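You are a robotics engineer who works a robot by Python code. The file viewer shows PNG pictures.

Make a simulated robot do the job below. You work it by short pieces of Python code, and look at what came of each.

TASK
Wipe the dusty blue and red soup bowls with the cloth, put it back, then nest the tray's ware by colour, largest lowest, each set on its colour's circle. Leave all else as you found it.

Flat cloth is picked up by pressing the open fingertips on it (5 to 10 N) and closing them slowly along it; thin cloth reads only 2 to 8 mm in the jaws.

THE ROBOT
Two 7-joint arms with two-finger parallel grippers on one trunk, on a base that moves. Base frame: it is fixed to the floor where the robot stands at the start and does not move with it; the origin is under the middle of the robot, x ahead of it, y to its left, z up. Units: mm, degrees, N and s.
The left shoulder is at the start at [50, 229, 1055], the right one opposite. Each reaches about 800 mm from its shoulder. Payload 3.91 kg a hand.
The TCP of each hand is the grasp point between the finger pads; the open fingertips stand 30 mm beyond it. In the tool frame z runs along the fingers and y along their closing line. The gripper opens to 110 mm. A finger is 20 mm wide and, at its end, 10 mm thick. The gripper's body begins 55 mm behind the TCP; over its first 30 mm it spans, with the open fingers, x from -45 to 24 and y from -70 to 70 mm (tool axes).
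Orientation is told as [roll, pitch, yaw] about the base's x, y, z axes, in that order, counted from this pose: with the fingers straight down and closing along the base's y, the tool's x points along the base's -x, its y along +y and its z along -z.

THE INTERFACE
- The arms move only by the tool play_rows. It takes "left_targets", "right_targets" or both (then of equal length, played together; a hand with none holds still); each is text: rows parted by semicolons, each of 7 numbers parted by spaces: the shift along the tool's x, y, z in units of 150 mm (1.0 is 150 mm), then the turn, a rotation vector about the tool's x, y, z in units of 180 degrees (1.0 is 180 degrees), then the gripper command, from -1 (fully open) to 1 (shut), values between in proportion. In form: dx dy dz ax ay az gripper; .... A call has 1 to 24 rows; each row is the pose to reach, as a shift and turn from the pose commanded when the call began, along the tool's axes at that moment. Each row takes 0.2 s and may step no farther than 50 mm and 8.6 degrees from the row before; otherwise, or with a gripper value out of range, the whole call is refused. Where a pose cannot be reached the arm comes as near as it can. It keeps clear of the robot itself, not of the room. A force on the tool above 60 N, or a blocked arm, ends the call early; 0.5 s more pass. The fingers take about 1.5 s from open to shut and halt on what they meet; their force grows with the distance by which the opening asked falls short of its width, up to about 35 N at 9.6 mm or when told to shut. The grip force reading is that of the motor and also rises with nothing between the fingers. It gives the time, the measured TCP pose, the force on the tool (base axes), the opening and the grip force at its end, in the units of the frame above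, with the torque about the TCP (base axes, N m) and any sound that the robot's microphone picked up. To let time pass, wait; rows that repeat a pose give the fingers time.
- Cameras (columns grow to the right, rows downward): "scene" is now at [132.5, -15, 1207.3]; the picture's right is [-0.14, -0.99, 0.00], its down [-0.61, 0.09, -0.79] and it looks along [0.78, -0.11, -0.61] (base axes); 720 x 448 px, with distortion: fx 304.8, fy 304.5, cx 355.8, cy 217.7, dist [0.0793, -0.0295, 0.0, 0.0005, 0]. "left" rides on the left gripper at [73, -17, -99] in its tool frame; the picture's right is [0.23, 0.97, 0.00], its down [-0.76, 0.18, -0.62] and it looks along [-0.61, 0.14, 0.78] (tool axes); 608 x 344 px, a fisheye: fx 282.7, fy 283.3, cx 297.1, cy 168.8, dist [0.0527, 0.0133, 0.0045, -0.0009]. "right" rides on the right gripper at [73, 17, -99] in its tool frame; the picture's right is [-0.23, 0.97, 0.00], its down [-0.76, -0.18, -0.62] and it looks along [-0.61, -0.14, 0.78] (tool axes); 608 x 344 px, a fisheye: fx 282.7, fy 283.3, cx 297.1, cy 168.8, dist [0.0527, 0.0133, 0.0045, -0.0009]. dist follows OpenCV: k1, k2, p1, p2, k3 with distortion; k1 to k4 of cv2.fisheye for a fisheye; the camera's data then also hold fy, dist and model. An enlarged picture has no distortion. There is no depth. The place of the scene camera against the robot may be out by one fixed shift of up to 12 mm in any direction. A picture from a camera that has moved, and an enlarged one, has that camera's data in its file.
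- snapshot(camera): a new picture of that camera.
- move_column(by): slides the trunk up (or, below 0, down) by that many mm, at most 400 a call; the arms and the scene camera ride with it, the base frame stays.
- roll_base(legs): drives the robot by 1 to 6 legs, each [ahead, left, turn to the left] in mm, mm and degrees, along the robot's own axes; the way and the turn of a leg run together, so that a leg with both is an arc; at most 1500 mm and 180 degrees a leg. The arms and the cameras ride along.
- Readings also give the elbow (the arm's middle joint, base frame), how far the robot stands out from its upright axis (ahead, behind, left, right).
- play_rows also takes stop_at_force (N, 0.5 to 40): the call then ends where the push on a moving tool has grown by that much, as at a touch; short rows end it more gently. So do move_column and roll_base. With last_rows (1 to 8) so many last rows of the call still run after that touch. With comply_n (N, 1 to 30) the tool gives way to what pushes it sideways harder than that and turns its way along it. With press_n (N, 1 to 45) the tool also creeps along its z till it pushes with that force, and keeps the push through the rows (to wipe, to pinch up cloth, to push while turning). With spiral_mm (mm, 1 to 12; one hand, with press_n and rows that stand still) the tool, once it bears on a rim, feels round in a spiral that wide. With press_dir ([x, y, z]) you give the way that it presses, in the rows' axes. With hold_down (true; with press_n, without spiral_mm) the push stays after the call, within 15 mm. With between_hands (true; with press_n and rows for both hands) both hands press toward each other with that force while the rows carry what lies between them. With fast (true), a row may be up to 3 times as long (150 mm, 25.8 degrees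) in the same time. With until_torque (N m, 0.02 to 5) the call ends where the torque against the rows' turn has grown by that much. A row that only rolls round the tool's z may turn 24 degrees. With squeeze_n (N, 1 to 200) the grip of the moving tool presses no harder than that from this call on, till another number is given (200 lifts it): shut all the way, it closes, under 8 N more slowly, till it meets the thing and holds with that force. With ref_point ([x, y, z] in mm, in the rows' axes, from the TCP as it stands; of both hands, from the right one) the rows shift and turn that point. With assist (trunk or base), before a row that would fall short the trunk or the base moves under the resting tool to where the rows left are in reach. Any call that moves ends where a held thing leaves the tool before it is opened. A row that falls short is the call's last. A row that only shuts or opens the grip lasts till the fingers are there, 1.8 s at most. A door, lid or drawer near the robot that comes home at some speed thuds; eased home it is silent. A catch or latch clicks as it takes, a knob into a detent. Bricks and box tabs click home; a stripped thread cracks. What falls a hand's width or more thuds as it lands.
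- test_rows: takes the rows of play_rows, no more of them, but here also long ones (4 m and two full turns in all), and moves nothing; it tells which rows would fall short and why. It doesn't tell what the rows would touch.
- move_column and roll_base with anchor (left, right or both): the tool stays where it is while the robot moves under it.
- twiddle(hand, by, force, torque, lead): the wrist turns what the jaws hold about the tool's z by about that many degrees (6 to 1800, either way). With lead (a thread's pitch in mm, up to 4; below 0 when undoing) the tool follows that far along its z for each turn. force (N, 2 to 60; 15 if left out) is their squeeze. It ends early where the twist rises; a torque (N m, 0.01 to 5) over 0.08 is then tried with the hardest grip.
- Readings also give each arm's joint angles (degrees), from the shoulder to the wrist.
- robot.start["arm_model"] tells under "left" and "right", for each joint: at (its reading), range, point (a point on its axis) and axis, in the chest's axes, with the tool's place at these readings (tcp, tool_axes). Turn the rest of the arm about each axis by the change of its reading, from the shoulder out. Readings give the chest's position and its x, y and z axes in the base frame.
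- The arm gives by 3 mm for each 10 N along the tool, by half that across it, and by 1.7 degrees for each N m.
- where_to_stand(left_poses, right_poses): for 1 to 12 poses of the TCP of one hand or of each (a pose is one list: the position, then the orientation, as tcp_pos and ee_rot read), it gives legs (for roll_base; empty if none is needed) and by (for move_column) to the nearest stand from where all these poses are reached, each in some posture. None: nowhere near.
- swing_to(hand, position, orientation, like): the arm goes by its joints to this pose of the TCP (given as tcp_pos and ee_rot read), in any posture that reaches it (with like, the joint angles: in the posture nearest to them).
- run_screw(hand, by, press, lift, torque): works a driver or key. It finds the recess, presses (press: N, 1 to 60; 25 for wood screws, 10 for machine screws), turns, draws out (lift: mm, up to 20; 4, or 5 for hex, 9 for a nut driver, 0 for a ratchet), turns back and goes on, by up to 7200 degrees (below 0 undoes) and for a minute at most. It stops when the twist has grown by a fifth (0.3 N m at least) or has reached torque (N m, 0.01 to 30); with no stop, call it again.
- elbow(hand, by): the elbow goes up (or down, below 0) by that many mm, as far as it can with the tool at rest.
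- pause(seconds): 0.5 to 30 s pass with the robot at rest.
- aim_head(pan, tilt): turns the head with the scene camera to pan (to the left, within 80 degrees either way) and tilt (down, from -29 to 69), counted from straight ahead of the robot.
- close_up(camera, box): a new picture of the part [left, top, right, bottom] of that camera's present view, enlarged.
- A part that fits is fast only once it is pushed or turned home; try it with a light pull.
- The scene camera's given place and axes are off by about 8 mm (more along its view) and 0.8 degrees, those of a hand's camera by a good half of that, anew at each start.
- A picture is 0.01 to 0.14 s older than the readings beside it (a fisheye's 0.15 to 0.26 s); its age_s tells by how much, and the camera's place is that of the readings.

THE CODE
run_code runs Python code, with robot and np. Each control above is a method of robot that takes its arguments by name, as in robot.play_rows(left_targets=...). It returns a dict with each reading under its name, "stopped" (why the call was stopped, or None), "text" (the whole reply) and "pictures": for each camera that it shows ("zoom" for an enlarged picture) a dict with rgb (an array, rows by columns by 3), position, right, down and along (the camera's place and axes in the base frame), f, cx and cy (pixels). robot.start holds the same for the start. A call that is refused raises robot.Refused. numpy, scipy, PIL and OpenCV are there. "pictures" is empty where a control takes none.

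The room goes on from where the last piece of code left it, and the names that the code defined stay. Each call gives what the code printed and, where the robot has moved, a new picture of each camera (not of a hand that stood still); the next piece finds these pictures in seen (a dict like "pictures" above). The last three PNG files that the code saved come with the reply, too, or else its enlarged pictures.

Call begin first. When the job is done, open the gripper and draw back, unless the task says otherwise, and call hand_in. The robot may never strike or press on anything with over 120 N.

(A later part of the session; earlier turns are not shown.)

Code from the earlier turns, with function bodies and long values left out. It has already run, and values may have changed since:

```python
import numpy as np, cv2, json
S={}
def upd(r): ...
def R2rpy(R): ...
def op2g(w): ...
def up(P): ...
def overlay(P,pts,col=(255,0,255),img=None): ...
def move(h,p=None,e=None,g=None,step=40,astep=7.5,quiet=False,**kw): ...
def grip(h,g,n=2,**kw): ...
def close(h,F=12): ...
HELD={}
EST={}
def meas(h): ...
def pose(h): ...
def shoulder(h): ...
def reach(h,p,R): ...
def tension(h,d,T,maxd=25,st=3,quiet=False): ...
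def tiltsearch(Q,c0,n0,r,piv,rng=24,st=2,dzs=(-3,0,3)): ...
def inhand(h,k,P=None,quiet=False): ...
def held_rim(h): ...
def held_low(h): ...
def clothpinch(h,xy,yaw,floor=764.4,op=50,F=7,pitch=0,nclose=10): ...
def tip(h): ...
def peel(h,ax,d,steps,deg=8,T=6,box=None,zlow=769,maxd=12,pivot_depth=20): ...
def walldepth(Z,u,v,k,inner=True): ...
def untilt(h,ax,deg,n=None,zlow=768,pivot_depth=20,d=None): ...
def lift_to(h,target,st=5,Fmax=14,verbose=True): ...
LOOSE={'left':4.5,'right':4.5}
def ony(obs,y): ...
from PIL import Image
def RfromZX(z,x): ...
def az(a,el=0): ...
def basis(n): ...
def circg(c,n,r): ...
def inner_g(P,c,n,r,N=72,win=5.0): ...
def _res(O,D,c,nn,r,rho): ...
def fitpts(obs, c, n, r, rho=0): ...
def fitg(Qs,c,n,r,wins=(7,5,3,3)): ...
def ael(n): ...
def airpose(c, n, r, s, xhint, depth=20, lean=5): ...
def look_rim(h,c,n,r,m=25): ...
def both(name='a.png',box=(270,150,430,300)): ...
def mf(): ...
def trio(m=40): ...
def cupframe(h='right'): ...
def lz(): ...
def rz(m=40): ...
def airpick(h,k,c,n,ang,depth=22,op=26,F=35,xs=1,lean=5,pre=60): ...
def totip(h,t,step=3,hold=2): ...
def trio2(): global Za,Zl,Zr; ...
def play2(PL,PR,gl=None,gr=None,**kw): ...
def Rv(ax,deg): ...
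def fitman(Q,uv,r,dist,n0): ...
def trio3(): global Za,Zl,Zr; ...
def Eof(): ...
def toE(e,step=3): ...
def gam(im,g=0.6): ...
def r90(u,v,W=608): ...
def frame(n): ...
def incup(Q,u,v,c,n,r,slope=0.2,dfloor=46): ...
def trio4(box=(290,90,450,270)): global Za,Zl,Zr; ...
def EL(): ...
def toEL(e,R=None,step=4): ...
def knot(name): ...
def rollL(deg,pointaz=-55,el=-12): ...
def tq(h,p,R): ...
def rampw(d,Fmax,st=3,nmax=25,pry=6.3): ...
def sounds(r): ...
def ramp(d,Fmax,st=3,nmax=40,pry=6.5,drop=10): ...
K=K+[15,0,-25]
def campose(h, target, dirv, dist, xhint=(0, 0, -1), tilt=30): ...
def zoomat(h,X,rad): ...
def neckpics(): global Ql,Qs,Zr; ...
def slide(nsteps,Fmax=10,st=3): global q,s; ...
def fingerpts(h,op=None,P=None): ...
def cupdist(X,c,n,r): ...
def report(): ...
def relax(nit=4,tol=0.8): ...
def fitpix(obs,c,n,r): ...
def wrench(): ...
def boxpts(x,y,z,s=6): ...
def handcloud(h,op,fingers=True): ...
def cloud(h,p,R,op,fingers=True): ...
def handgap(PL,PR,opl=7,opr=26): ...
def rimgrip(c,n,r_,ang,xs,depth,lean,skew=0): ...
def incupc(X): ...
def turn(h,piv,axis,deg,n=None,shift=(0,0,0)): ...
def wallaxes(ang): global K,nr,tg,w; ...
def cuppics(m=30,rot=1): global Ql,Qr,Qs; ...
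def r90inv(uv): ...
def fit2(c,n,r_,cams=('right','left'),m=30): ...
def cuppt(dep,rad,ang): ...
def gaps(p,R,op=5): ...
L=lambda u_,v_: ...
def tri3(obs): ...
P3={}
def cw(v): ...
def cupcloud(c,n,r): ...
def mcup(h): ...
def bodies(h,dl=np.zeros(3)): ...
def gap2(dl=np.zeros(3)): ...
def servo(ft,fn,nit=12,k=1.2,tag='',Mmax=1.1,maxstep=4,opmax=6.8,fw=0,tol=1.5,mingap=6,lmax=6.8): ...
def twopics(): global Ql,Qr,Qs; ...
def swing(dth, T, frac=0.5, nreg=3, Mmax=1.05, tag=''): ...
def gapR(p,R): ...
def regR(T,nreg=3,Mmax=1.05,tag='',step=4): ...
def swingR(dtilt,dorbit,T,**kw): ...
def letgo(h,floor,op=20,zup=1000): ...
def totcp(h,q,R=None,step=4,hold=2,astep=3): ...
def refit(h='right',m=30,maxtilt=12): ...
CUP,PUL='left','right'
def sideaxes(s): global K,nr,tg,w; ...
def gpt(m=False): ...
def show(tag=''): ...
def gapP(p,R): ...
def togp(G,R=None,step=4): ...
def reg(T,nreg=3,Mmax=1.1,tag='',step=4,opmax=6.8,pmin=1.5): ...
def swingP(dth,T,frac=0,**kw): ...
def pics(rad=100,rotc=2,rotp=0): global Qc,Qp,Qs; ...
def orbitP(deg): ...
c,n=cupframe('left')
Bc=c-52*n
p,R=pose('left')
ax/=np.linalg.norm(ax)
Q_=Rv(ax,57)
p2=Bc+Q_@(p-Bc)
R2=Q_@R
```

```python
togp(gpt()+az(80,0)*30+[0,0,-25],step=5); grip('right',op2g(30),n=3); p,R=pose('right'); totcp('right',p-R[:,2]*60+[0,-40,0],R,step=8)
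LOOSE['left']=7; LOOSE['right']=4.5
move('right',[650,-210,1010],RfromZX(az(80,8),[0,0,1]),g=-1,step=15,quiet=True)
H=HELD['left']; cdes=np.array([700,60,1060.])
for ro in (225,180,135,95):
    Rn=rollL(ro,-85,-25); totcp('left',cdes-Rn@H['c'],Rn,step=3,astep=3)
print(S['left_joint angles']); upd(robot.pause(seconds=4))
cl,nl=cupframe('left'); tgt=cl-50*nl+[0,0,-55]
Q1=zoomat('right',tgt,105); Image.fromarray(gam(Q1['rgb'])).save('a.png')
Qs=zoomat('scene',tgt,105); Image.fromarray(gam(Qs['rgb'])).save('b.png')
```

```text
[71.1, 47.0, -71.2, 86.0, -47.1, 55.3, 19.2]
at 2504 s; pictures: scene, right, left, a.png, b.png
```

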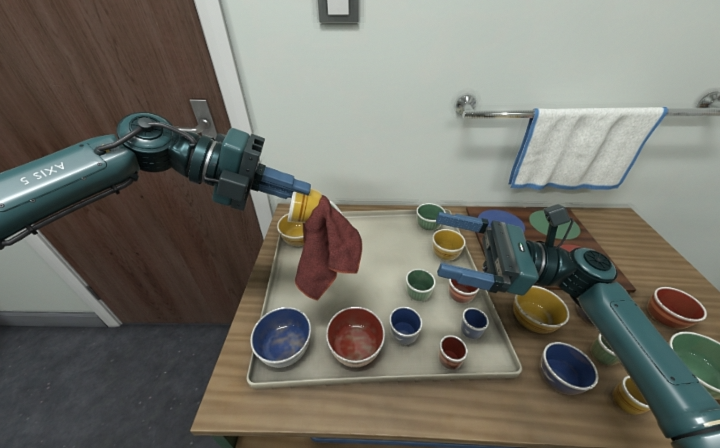

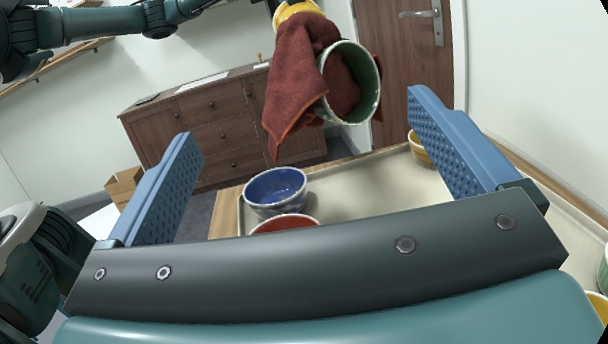

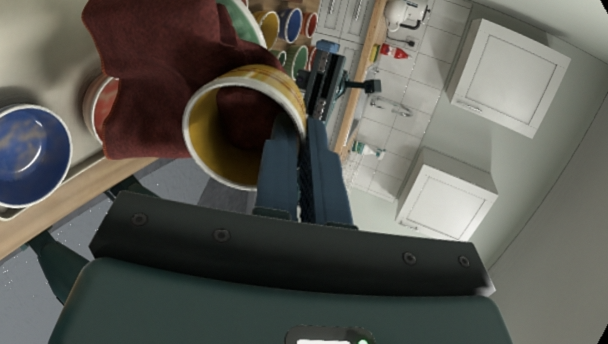

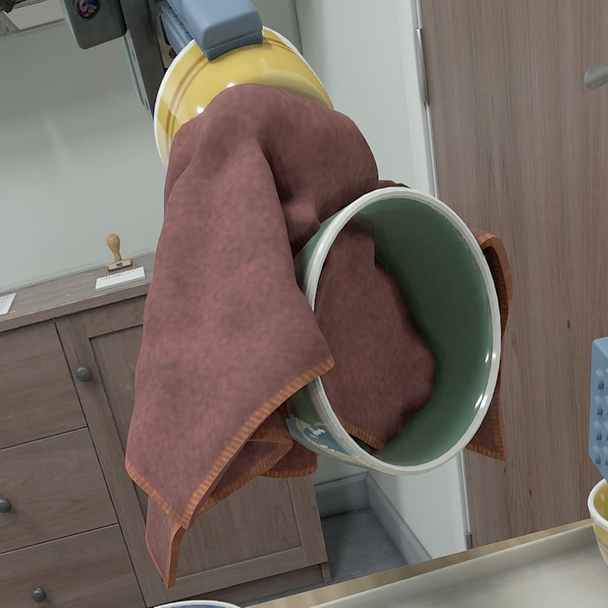

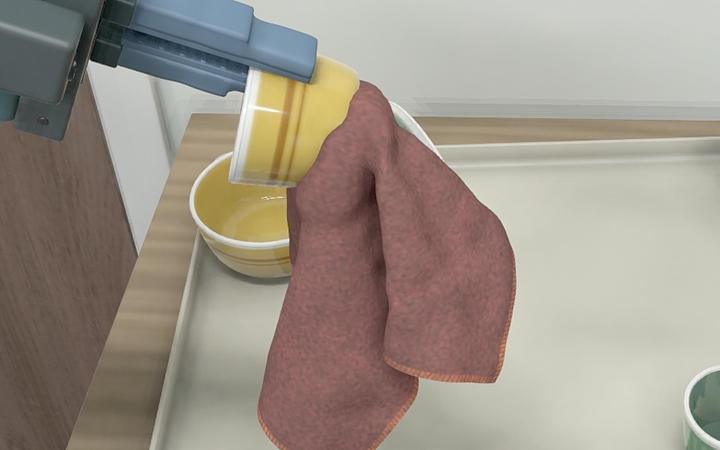

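```python
for nm,a,b in (('BL',(184,526),(496,382)),('hemfold',(331,365),(515,272)),('backfold',(127,466),(385,358)),('top',(245,87),(372,85))):
    X,e=tri3([(Q1,a),(Qs,b)]); P3[nm]=X; print(nm,X,e)
a=P3['hemfold']-P3['BL']; b=P3['backfold']-P3['BL']; nn=np.cross(a,b); print(ael(nn/np.linalg.norm(nn)),np.linalg.norm(a),np.linalg.norm(b),cl)
```

```text
BL [642.8 -50.3 949.4] [1.1, 1.1]
hemfold [691.74 -58.14 984.26] [9.0, 9.0]
backfold [633.19  -4.07 964.86] [9.1, 9.1]
top [ 699.19    2.43 1070.37] [3.2, 3.2]
[-147.8   46.9] 60.59461284027769 49.69129606298419 [ 700.   60. 1060.]
at 2504 s; pictures: none, as the robot has not moved
```

```python
p,R=pose('left'); totcp('left',p+[0,0,50],R,step=4); 
BLp=P3['BL']+[0,0,50]; nrm=nn/np.linalg.norm(nn); zt=az(56,20); yt=nrm-zt*(nrm@zt); yt/=np.linalg.norm(yt); xt=np.cross(yt,zt); print(ael(xt))
xt*=np.sign(xt@az(148,20)); Rt=RfromZX(zt,xt); T=BLp+zt*36+yt*7; pt=T-30*zt
print(R2rpy(Rt),cloud('right',pt-50*zt,Rt,40)[:,2].min(),tq('right',pt-55*zt,Rt))
r=move('right',pt-55*zt,Rt,g=op2g(38),step=12,astep=5); print(S['right_joint angles']); upd(robot.pause(seconds=1))
fp=np.vstack([pt+np.array([(x,sg*19,z) for x in (-10,10) for z in np.arange(-20,31,5)])@Rt.T for sg in (1,-1)])
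Q2=zoomat('right',BLp+[10,10,10],60); Image.fromarray(gam(np.ascontiguousarray(np.rot90(overlay(Q2,fp),1)))).save('a.png')
Qs=zoomat('scene',BLp+[10,10,10],80); Image.fromarray(gam(overlay(Qs,fp))).save('b.png')
```

```text
[140. -16.]
[110.84 -15.98 -39.98] 843.8752428539328 every row is in reach
right p=[613.6, -88.0, 988.8] rot=[110.7, -15.9, -39.9] F=[0.5, -0.1, -0.7] open=38.2 gf=0.1
[-3.8, -2.6, -5.9, 99.8, 107.5, -51.1, -25.2]
at 2513 s; pictures: scene, right, left, a.png, b.png
```

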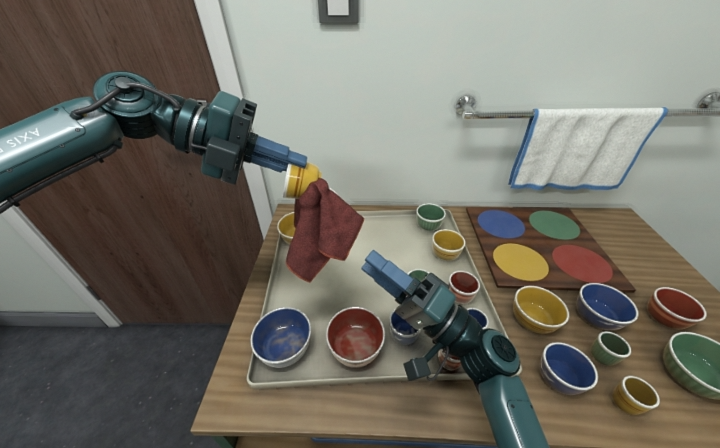

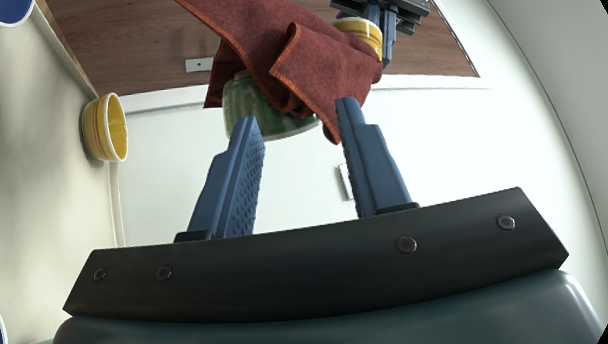

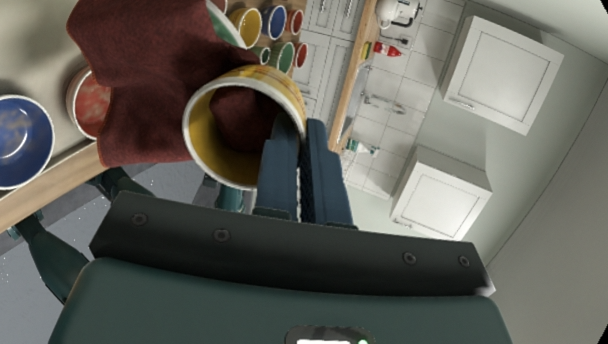

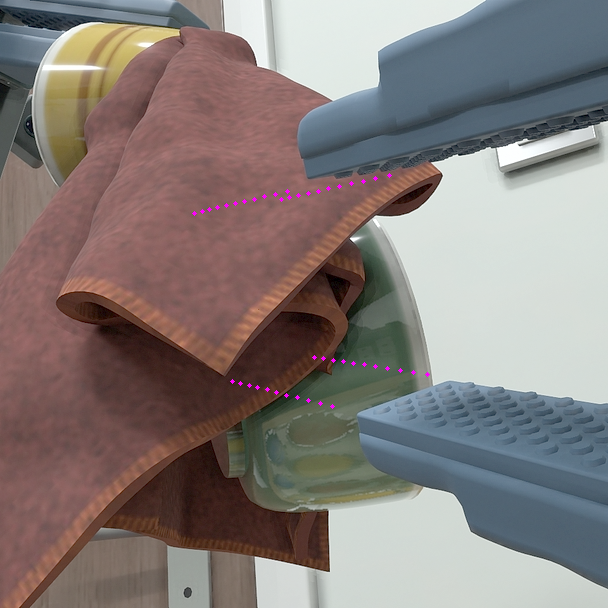

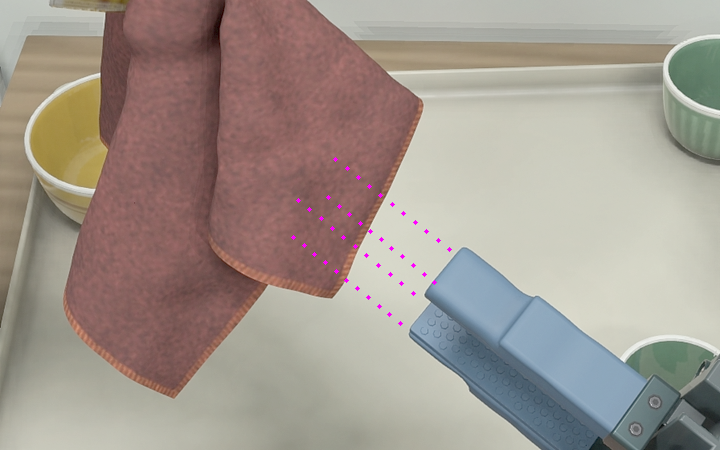

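```python
BLp,e=tri3([(Q2,r90(223,373)),(Qs,(333,297))]); hf,e2=tri3([(Q2,r90(440,172)),(Qs,(422,102))]); bf,e3=tri3([(Q2,r90(58,298)),(Qs,(211,240))]); print(BLp,e,Rt.T@(hf-BLp),e2,Rt.T@(bf-BLp),e3)
T=BLp+zt*38+yt*9; pt=T-30*zt
totcp('right',pt-50*zt,Rt,step=5); totcp('right',pt,Rt,step=5); close('right',35)
Q2=zoomat('right',BLp+[10,10,10],60); Image.fromarray(gam(np.ascontiguousarray(np.rot90(Q2['rgb'],1)))).save('a.png')
```

```text
[635.34 -30.04 992.6 ] [0.1, 0.1] [-67.58  30.91  16.72] [0.8, 0.8] [16.94 18.26 42.27] [0.3, 0.3]
right p=[636.5, -24.9, 1002.2] rot=[110.5, -15.9, -39.9] F=[-0.1, -0.4, 0.8] open=3.0 gf=35.9
at 2518 s; pictures: scene, right, a.png
```

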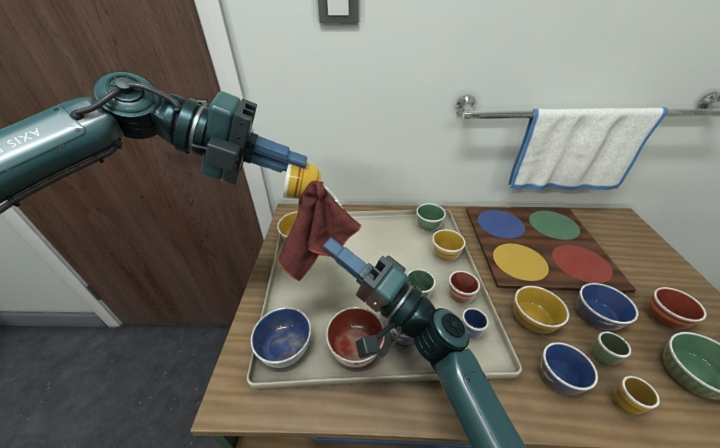

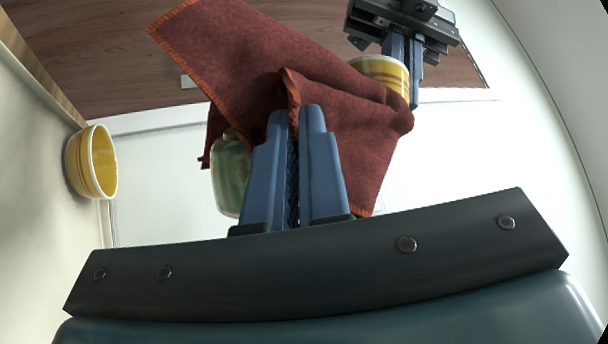

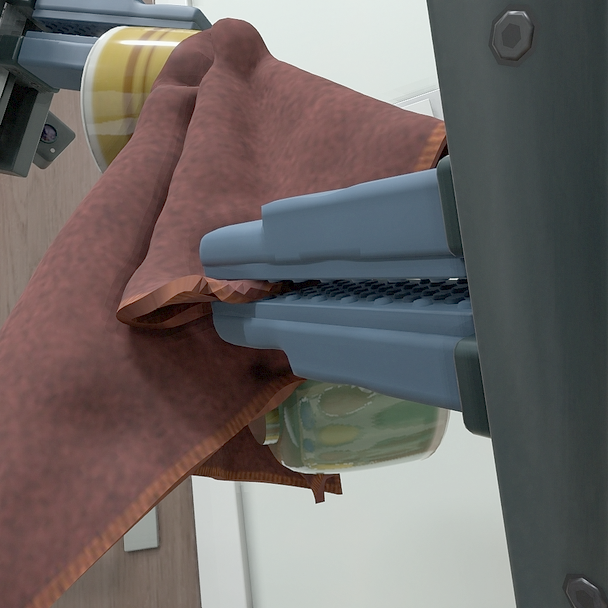

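```python
LOOSE['left']=LOOSE['right']=60; GP=np.array([0,0,20.])
c,n=cupframe('left'); sideaxes(-pose('left')[1][:,1]); Ktop=c-50*n+pose('left')[1][:,1]*20; print(c,ael(n),Ktop,np.linalg.norm(gpt()-Ktop))
Rn=RfromZX(az(62,0),az(152,-10)); togp(Ktop-n*108,Rn,step=4)
ok=reg(10,nreg=8,step=5,tag='a') and reg(26,nreg=9,tag='b'); pics(rotc=1,rotp=1)
```

```text
[ 700.   60. 1110.] [93.7 16.7] [ 702.1     3.67 1113.69] 118.49542816037018
a ft -8.5 fn 2.7 fw -3.1 M [-0.16  0.29 -0.02] op cup 4.6 pul 2.9 gf 35 gap 84 G-K t -114 n -21 w 3 L 116
b ft -8.2 fn 2.5 fw -3.1 M [-0.14  0.31 -0.04] op cup 4.6 pul 2.9 gf 34 gap 84 G-K t -114 n -21 w 3 L 116
b ft -9.7 fn 2.5 fw -4.0 M [-0.13  0.36 -0.04] op cup 4.6 pul 3.0 gf 34 gap 86 G-K t -117 n -22 w 2 L 119
b ft -11.2 fn 2.7 fw -4.5 M [-0.15  0.4  -0.01] op cup 4.6 pul 3.0 gf 35 gap 88 G-K t -118 n -20 w 1 L 120
b ft -13.3 fn 3.0 fw -5.3 M [-0.25  0.51 -0.  ] op cup 4.6 pul 3.0 gf 35 gap 90 G-K t -121 n -19 w -0 L 122
b ft -15.0 fn 3.8 fw -5.3 M [-0.24  0.55 -0.01] op cup 4.6 pul 3.0 gf 35 gap 92 G-K t -124 n -19 w -3 L 126
b ft -14.7 fn 2.8 fw -5.3 M [-0.33  0.51 -0.  ] op cup 5.1 pul 3.0 gf 35 gap 96 G-K t -128 n -17 w -4 L 129
b ft -14.1 fn 3.9 fw -2.1 M [-0.16  0.1  -0.01] op cup 5.1 pul 3.0 gf 36 gap 100 G-K t -132 n -16 w -5 L 133
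b ft -16.8 fn 4.5 fw -3.0 M [-0.17  0.13 -0.01] op cup 5.0 pul 3.0 gf 35 gap 102 G-K t -136 n -17 w -7 L 137
b ft -19.2 fn 5.0 fw -3.3 M [-0.19  0.06  0.02] op cup 5.0 pul 3.1 gf 35 gap 101 G-K t -137 n -16 w -7 L 138
at 2543 s; pictures: scene, right, left, a.png, b.png, c.png
```

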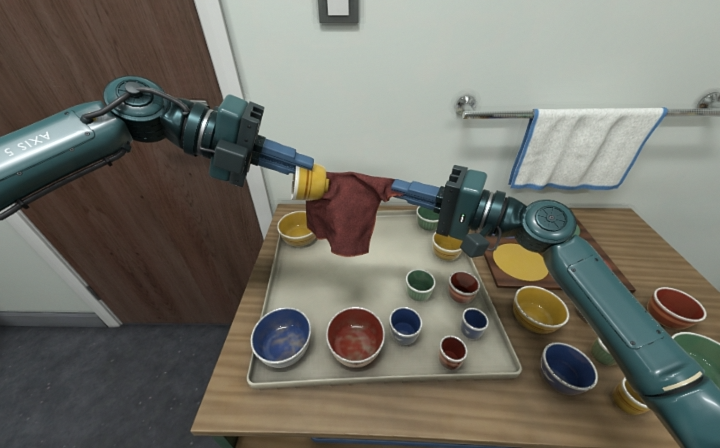

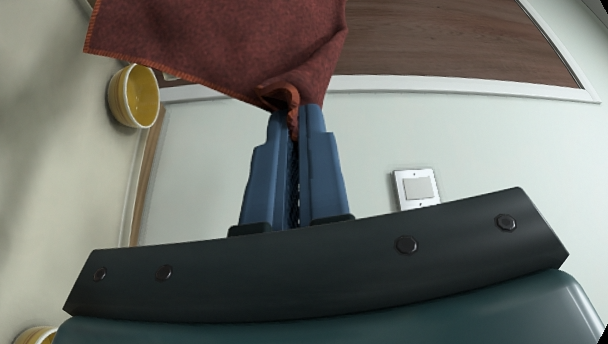

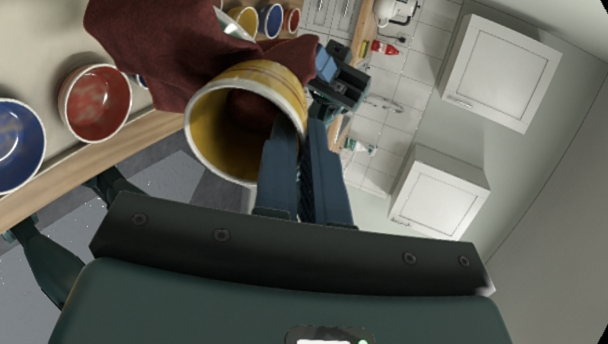

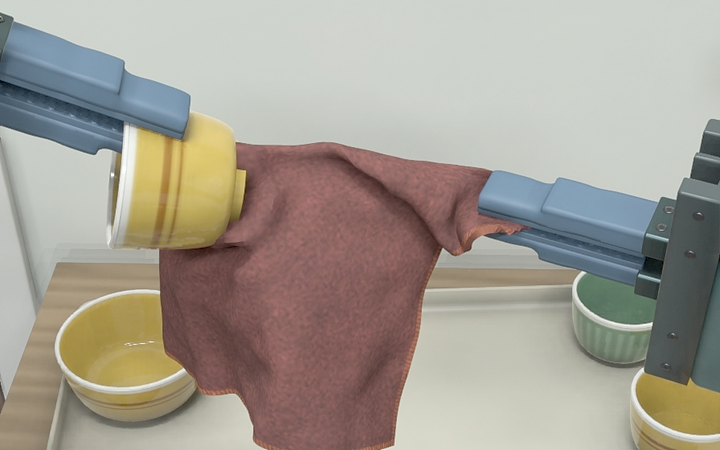

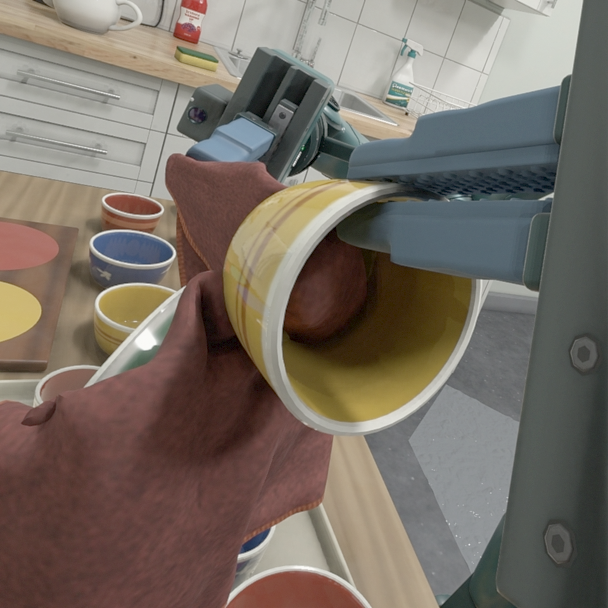

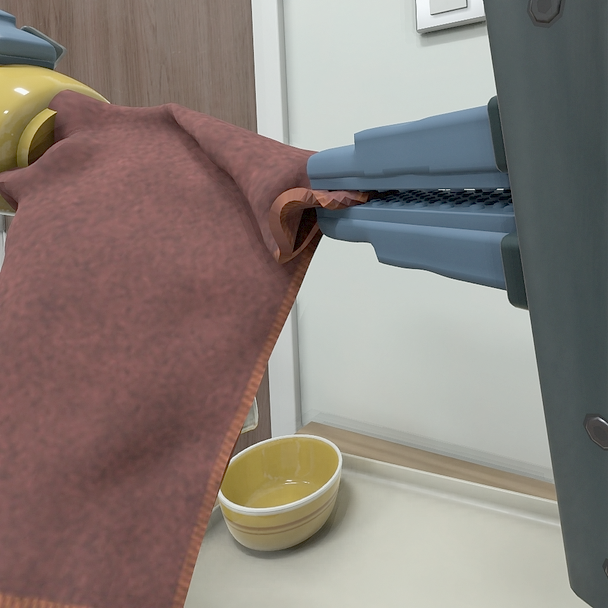

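```python
refit('left',maxtilt=20); sideaxes(-pose('left')[1][:,1]); ok=reg(28,nreg=7,tag='b'); refit('left',maxtilt=20); pics(rotc=1,rotp=1)
c,n=cupframe('left'); Qc=look_rim('left',c,n,30.5,m=6); Image.fromarray(gam(np.ascontiguousarray(np.rot90(Qc['rgb'],1)),0.45)).save('b.png')
```

```text
refit left shift 1.7 tilt 5.4 62 0.04
b ft -21.5 fn 6.0 fw -1.4 M [-0.2   0.08 -0.02] op cup 5.0 pul 3.1 gf 35 gap 103 G-K t -138 n -14 w 10 L 139
b ft -13.1 fn 3.8 fw -0.7 M [-0.06 -0.03  0.01] op cup 5.0 pul 2.3 gf 35 gap 116 G-K t -147 n -12 w 7 L 147
b ft -15.0 fn 4.6 fw -0.7 M [-0.08  0.02  0.02] op cup 5.0 pul 2.3 gf 35 gap 115 G-K t -149 n -12 w 6 L 149
b ft -17.7 fn 5.1 fw -1.2 M [-0.07  0.09 -0.01] op cup 5.0 pul 2.3 gf 35 gap 117 G-K t -152 n -10 w 7 L 152
b ft -19.5 fn 5.5 fw -1.4 M [-0.11  0.09 -0.01] op cup 5.0 pul 2.1 gf 35 gap 121 G-K t -154 n -9 w 8 L 154
b ft -21.2 fn 6.2 fw -1.4 M [-0.12  0.07 -0.04] op cup 5.0 pul 2.1 gf 35 gap 122 G-K t -157 n -10 w 7 L 158
b ft -23.3 fn 6.6 fw -1.7 M [-0.11  0.06 -0.  ] op cup 5.0 pul 2.1 gf 35 gap 123 G-K t -160 n -9 w 8 L 161
refit left shift 0.1 tilt 0.2 62 0.03
at 2556 s; pictures: scene, right, a.png, c.png, b.png
```

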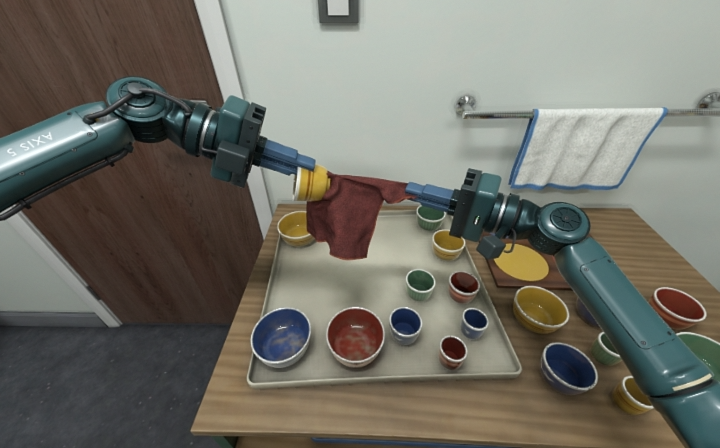

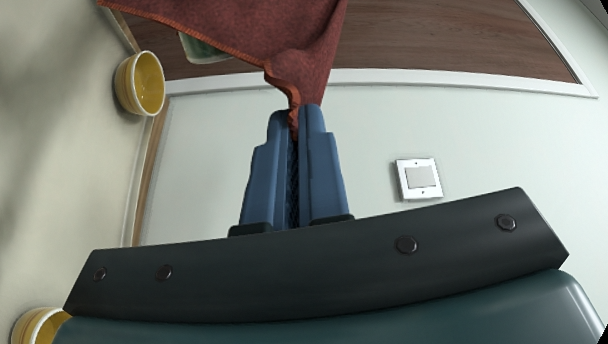

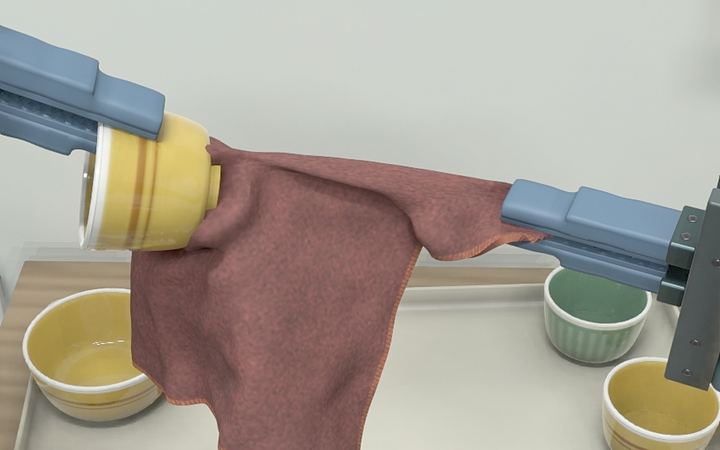

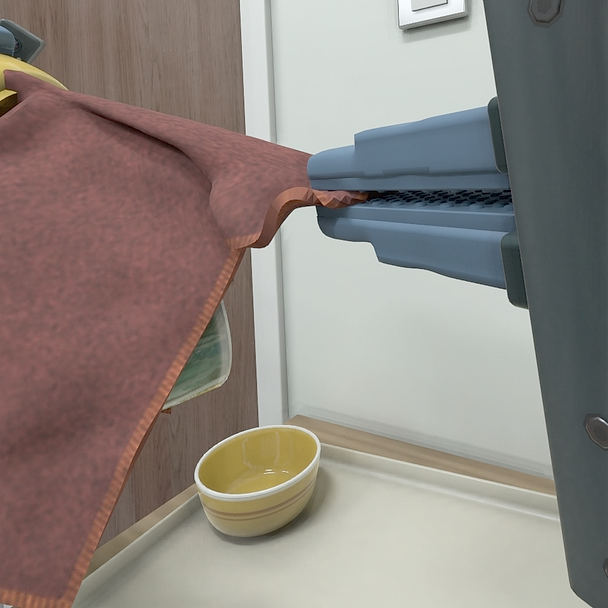

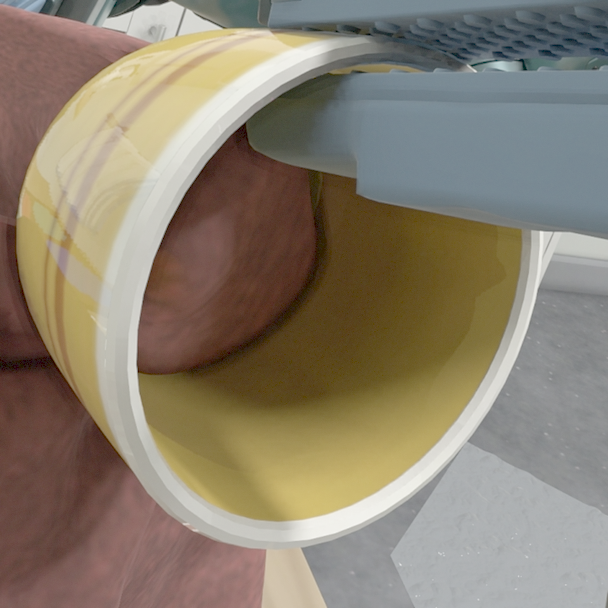

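```python
reg(17,nreg=4,tag='r')
c,n=cupframe('left'); Bc=c-52*n
def swingabout(piv,ax,dth,T,**kw):
    return togp(piv+Rv(ax,dth)@(gpt()-piv),step=3) and reg(T,**kw)
dn=np.array([-0.35,0,-1.]); ax=np.cross(-n,dn); ax/=np.linalg.norm(ax)
for i in range(4):
    if not swingabout(Bc,ax,9,17,tag=str(i),nreg=3): break
print(gpt(),cloud('right',*pose('right'),3)[:,2].min()); pics(rotc=1,rotp=1)
```

```text
r ft -26.1 fn 7.1 fw -1.6 M [-0.09  0.05 -0.02] op cup 5.0 pul 2.1 gf 35 gap 125 G-K t -163 n -5 w 7 L 163
r ft -23.4 fn 6.9 fw -1.5 M [-0.14  0.05  0.  ] op cup 5.0 pul 2.1 gf 35 gap 125 G-K t -160 n -7 w 8 L 160
r ft -20.8 fn 6.1 fw -1.6 M [-0.13  0.08 -0.01] op cup 5.0 pul 2.1 gf 35 gap 124 G-K t -158 n -8 w 9 L 158
r ft -18.0 fn 5.2 fw -1.1 M [-0.08  0.1   0.02] op cup 5.0 pul 2.1 gf 35 gap 123 G-K t -156 n -8 w 8 L 157
0 ft -15.8 fn 6.9 fw 0.3 M [-0.06 -0.02 -0.03] op cup 5.0 pul 2.1 gf 35 gap 121 G-K t -150 n 11 w 18 L 152
1 ft -14.3 fn 7.8 fw 1.3 M [-0.19 -0.01 -0.02] op cup 5.0 pul 2.1 gf 35 gap 120 G-K t -145 n 31 w 27 L 150
2 ft -11.4 fn 7.1 fw 1.8 M [-0.22  0.02 -0.01] op cup 5.0 pul 2.1 gf 35 gap 120 G-K t -135 n 49 w 37 L 149
2 ft -12.6 fn 8.0 fw 1.9 M [-0.34 -0.02 -0.02] op cup 5.0 pul 2.1 gf 35 gap 121 G-K t -137 n 51 w 38 L 151
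2 ft -13.6 fn 8.0 fw 2.2 M [-0.36 -0.02 -0.03] op cup 5.1 pul 2.1 gf 35 gap 123 G-K t -138 n 52 w 39 L 152
3 ft -10.4 fn 8.7 fw 2.4 M [-0.28 -0.05 -0.07] op cup 5.1 pul 2.1 gf 35 gap 123 G-K t -125 n 69 w 48 L 150
3 ft -12.1 fn 9.6 fw 3.2 M [-0.29 -0.04 -0.09] op cup 5.1 pul 2.1 gf 36 gap 125 G-K t -127 n 70 w 49 L 153
[ 685.89 -110.27  980.77] 907.6695826338562
at 2584 s; pictures: scene, right, left, a.png, b.png, c.png
```

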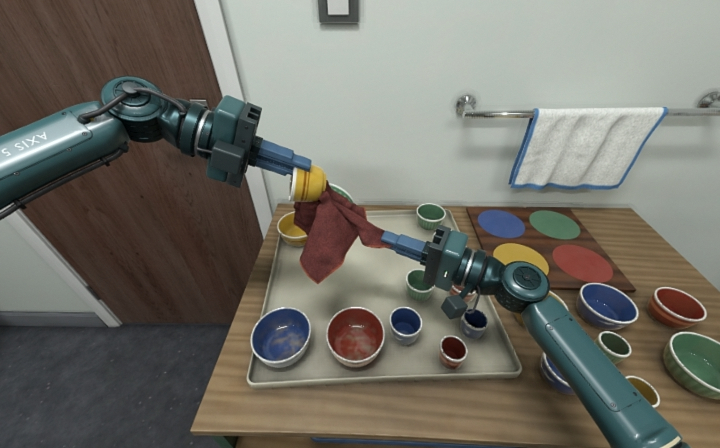

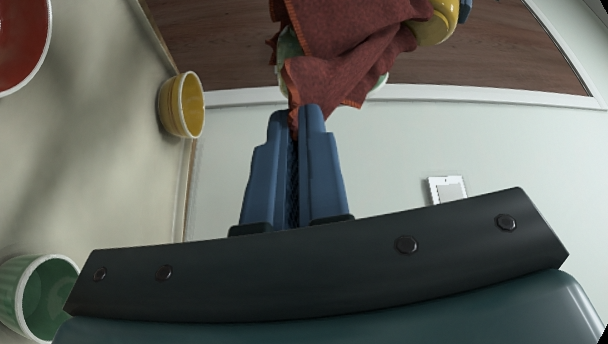

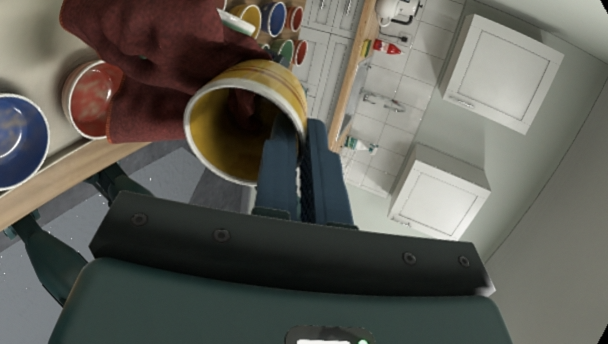

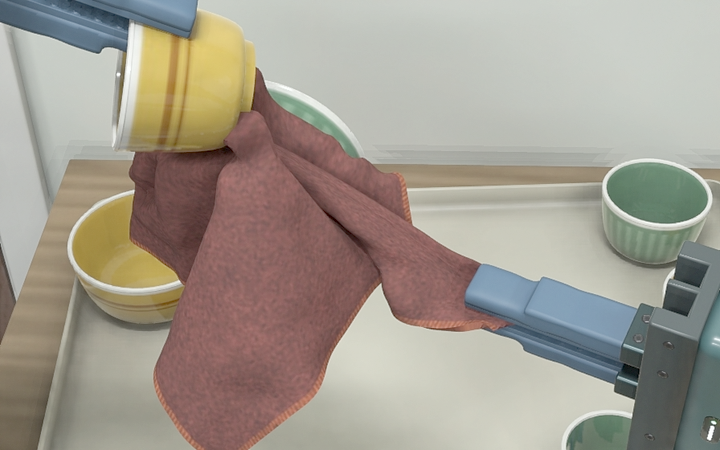

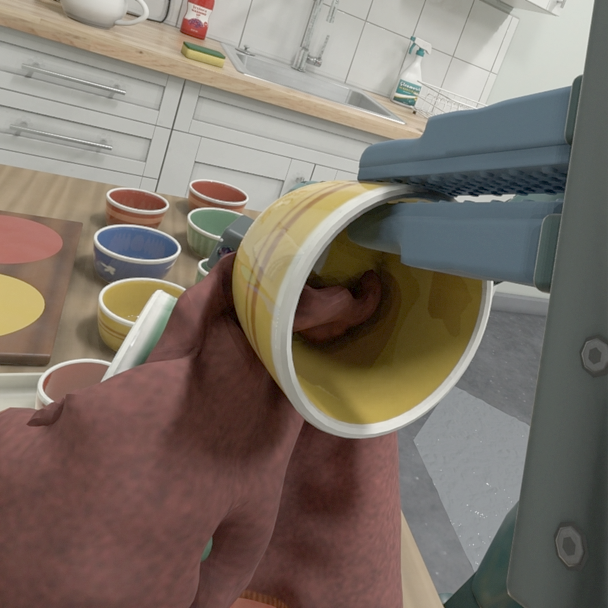

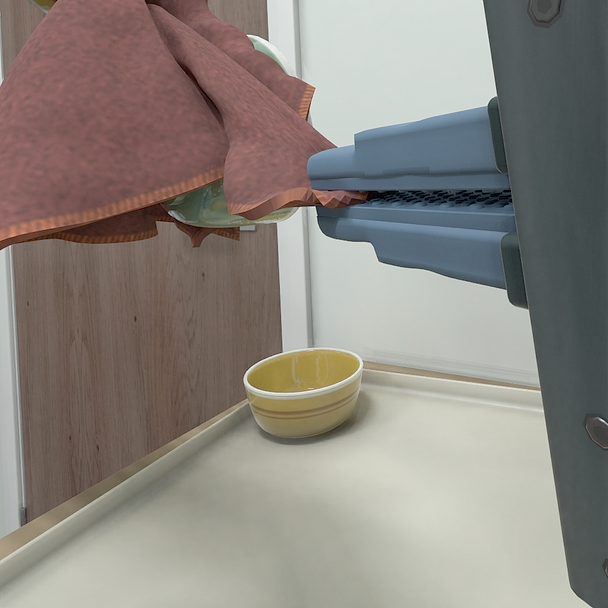

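```python
dn=np.array([-0.1,0,-1.]); ax=np.cross(-n,dn); ax/=np.linalg.norm(ax)
for i in range(3):
    if not swingabout(Bc,ax,8,17,tag=str(i),nreg=3): break
print(gpt(),cloud('right',*pose('right'),3)[:,2].min()); pics(rotc=1,rotp=1)
c,n=cupframe('left'); Qc=look_rim('left',c,n,30.5,m=6); Image.fromarray(gam(np.ascontiguousarray(np.rot90(Qc['rgb'],1)),0.45)).save('b.png')
```

```text
0 ft -9.3 fn 10.2 fw 2.4 M [-0.13 -0.05 -0.08] op cup 5.0 pul 2.8 gf 35 gap 123 G-K t -112 n 87 w 50 L 150
0 ft -10.9 fn 11.6 fw 3.1 M [-0.2  -0.05 -0.1 ] op cup 5.0 pul 2.8 gf 35 gap 126 G-K t -113 n 90 w 53 L 154
1 ft -8.3 fn 11.4 fw 2.7 M [-0.04 -0.   -0.05] op cup 5.0 pul 2.8 gf 34 gap 127 G-K t -96 n 103 w 56 L 152
1 ft -9.1 fn 12.4 fw 3.1 M [-0.11 -0.03 -0.07] op cup 5.0 pul 2.8 gf 35 gap 129 G-K t -98 n 104 w 57 L 154
2 ft -6.5 fn 12.6 fw 3.4 M [ 0.   -0.08 -0.07] op cup 5.0 pul 2.9 gf 35 gap 126 G-K t -78 n 115 w 60 L 152
2 ft -7.2 fn 13.9 fw 3.9 M [ 0.03 -0.08 -0.08] op cup 5.0 pul 2.9 gf 35 gap 127 G-K t -79 n 118 w 60 L 154
[670.96 -57.81 936.13] 863.030856420991
at 2601 s; pictures: scene, right, a.png, c.png, b.png
```

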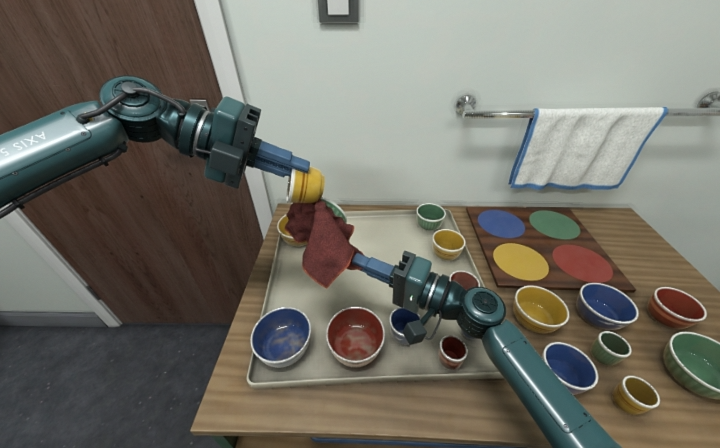

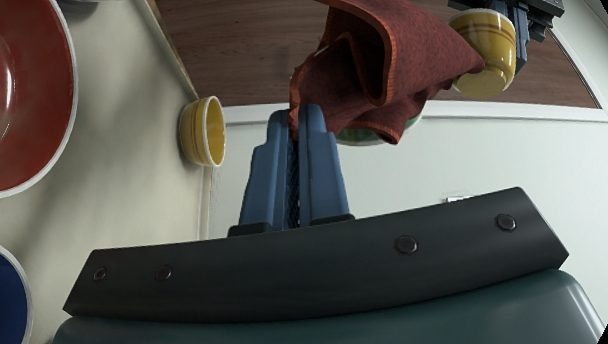

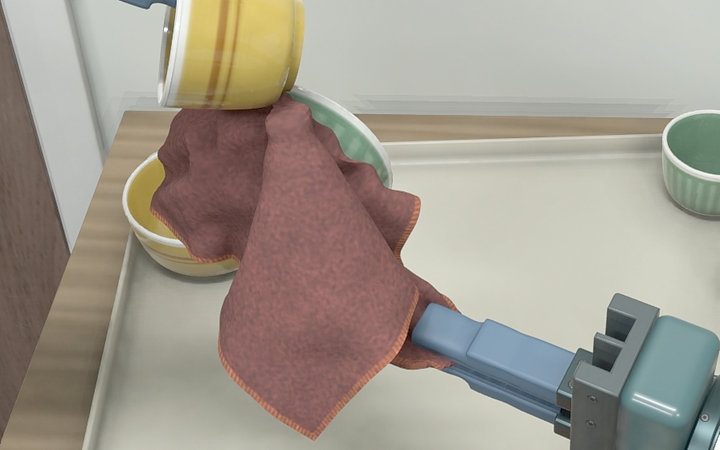

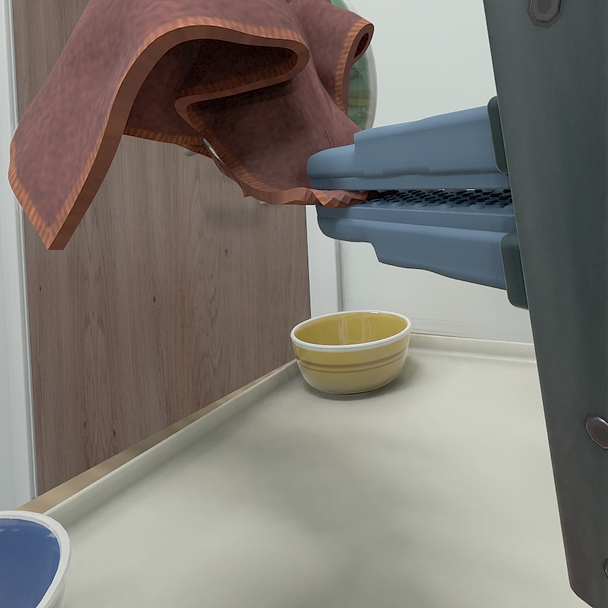

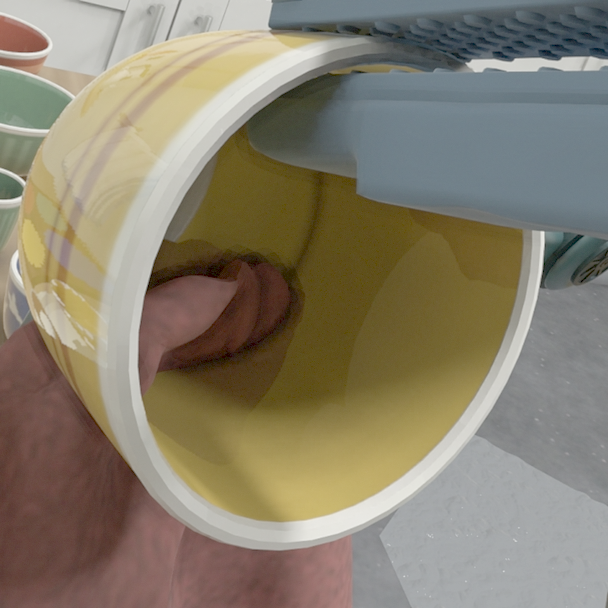

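```python
reg(3,nreg=4,step=7,tag='r'); grip('right',op2g(24),n=3); p,R=pose('right'); totcp('right',p-R[:,2]*50+[0,-30,25],R,step=8)
LOOSE['left']=7; LOOSE['right']=4.5; EST['left']=meas('left'); EST['right']=meas('right'); refit('left')
H=HELD['left']; cdes=np.array([690,10,1085.]); Rn=rollL(100,-48,-33); print(tq('left',cdes-Rn@H['c'],Rn))
move('right',[600,-190,1030],step=15,quiet=True)
totcp('left',cdes-Rn@H['c'],Rn,step=3,astep=2.5); print(S['left_joint angles']); c,n=cupframe('left'); sideaxes([0,0,-1]); print(ael(n),K)
Rt=RfromZX(az(42,-8),[0,0,-1]); pre=K+[0,0,-14]-Rt[:,2]*135; print(pre,reach('right',pre,Rt),tq('right',pre,Rt),cloud('right',pre,Rt,60)[:,2].min())
```

```text
r ft -7.2 fn 13.5 fw 4.0 M [ 0.02 -0.09 -0.04] op cup 5.0 pul 2.9 gf 35 gap 127 G-K t -79 n 118 w 60 L 154
r ft -4.9 fn 10.9 fw 3.0 M [ 0.02 -0.02 -0.07] op cup 5.0 pul 2.8 gf 36 gap 125 G-K t -77 n 113 w 58 L 149
r ft -4.2 fn 8.2 fw 2.3 M [ 0.04 -0.05 -0.06] op cup 5.0 pul 2.7 gf 35 gap 121 G-K t -75 n 109 w 57 L 145
r ft -2.6 fn 6.4 fw 1.4 M [ 0.05 -0.02 -0.03] op cup 5.0 pul 2.7 gf 35 gap 119 G-K t -72 n 104 w 56 L 139
refit left shift 0.2 tilt 0.4 61 0.03
every row is in reach
[91.3, 46.3, -92.9, 112.3, -116.8, 35.2, 112.6]
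[135.5  23.9] [ 714.53  -14.1  1044.08]
[ 615.18 -103.56 1048.87] 303.4609085400086 every row is in reach 959.2594301966794
at 2618 s; pictures: scene, right, left, 3142_zoom.png
```

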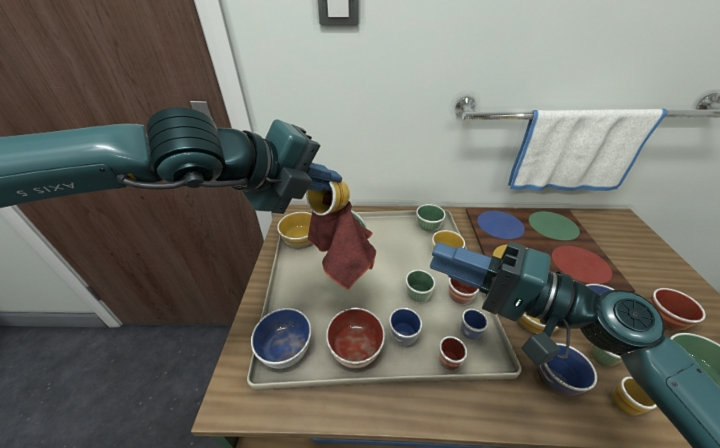

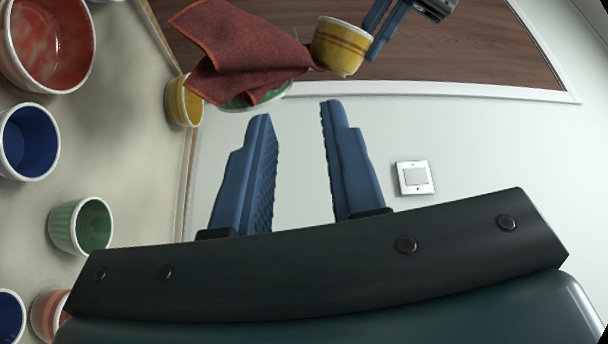

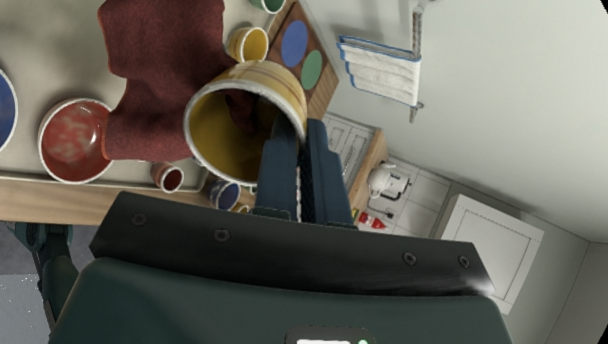

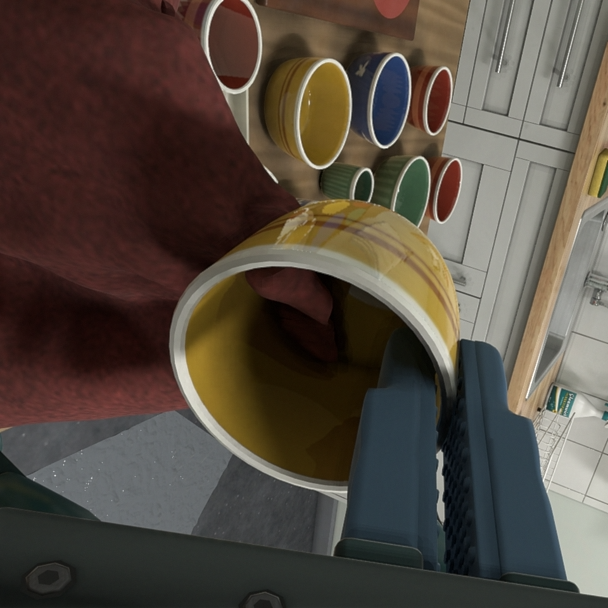

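```python
r=move('right',pre+Rt[:,2]*20,Rt,g=op2g(60),step=12,astep=5); print(S['right_joint angles']); upd(robot.pause(seconds=3))
Q1=zoomat('right',K+[0,0,-15],65); Image.fromarray(gam(up(Q1))).save('a.png')
Qs=zoomat('scene',K+[0,0,-15],70); Image.fromarray(gam(Qs['rgb'])).save('b.png')
```

```text
right p=[631.2, -90.7, 1045.8] rot=[-0.4, -81.8, 42.4] F=[-0.4, -0.2, -0.2] open=59.6 gf=0.1
[11.8, 24.9, -31.6, 124.1, 26.0, -36.0, 4.5]
at 2626 s; pictures: scene, right, a.png, b.png
```

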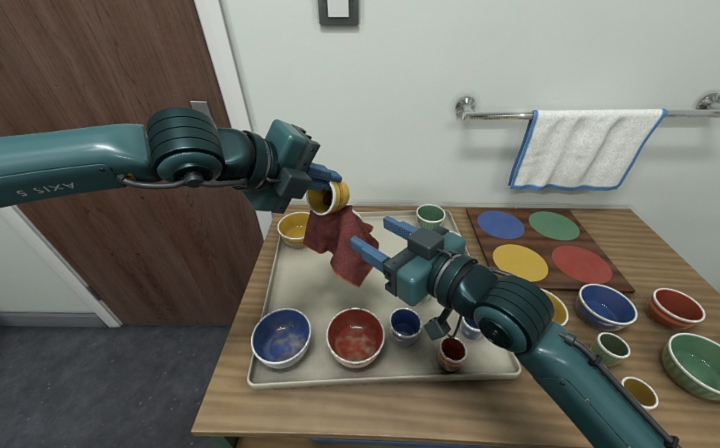

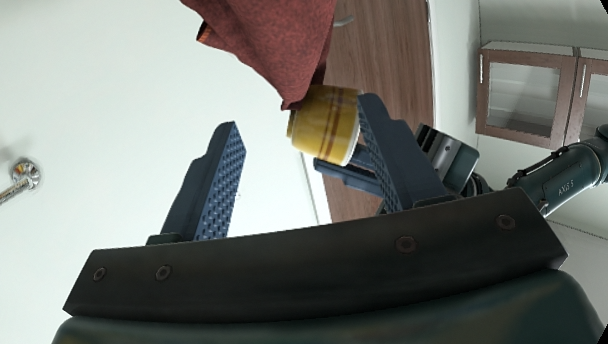

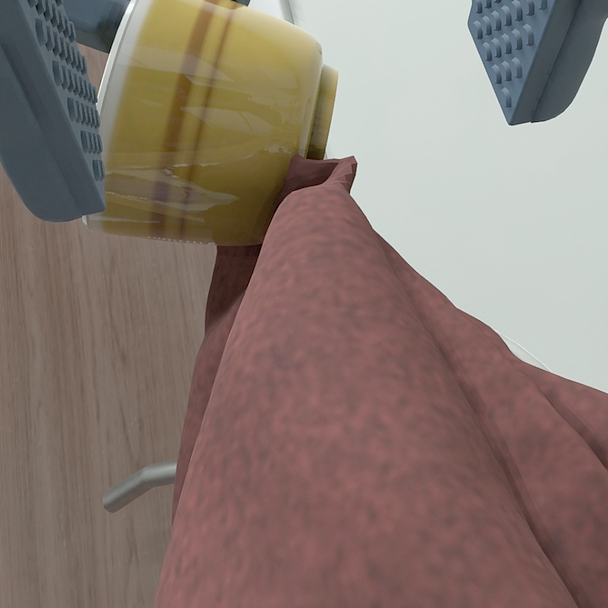

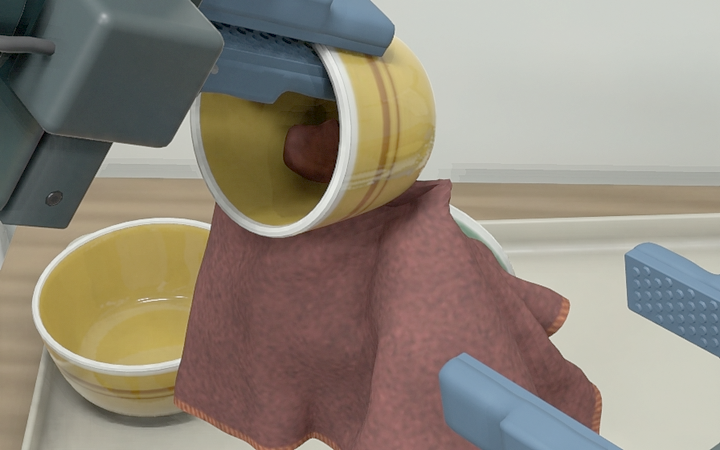

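```python
p0_,R0_=pose('right'); Rv_=RfromZX(az(100,-20),[0,0,-1]); pv=np.array([700,-150,1075.]); print(tq('right',pv,Rv_),reach('right',pv,Rv_))
move('right',p0_-R0_[:,2]*25+[0,-25,0],step=15,quiet=True); r=move('right',pv,Rv_,g=op2g(90),step=12,astep=5)
Q2=zoomat('right',K+[10,0,-40],85); Image.fromarray(gam(up(Q2))).save('a.png')
```

```text
every row is in reach 523.7677015054355
right p=[700.9, -149.2, 1074.3] rot=[1.2, -70.1, 98.9] F=[-0.1, 0.7, -0.4] open=89.6 gf=0.0
at 2630 s; pictures: scene, right, a.png
```

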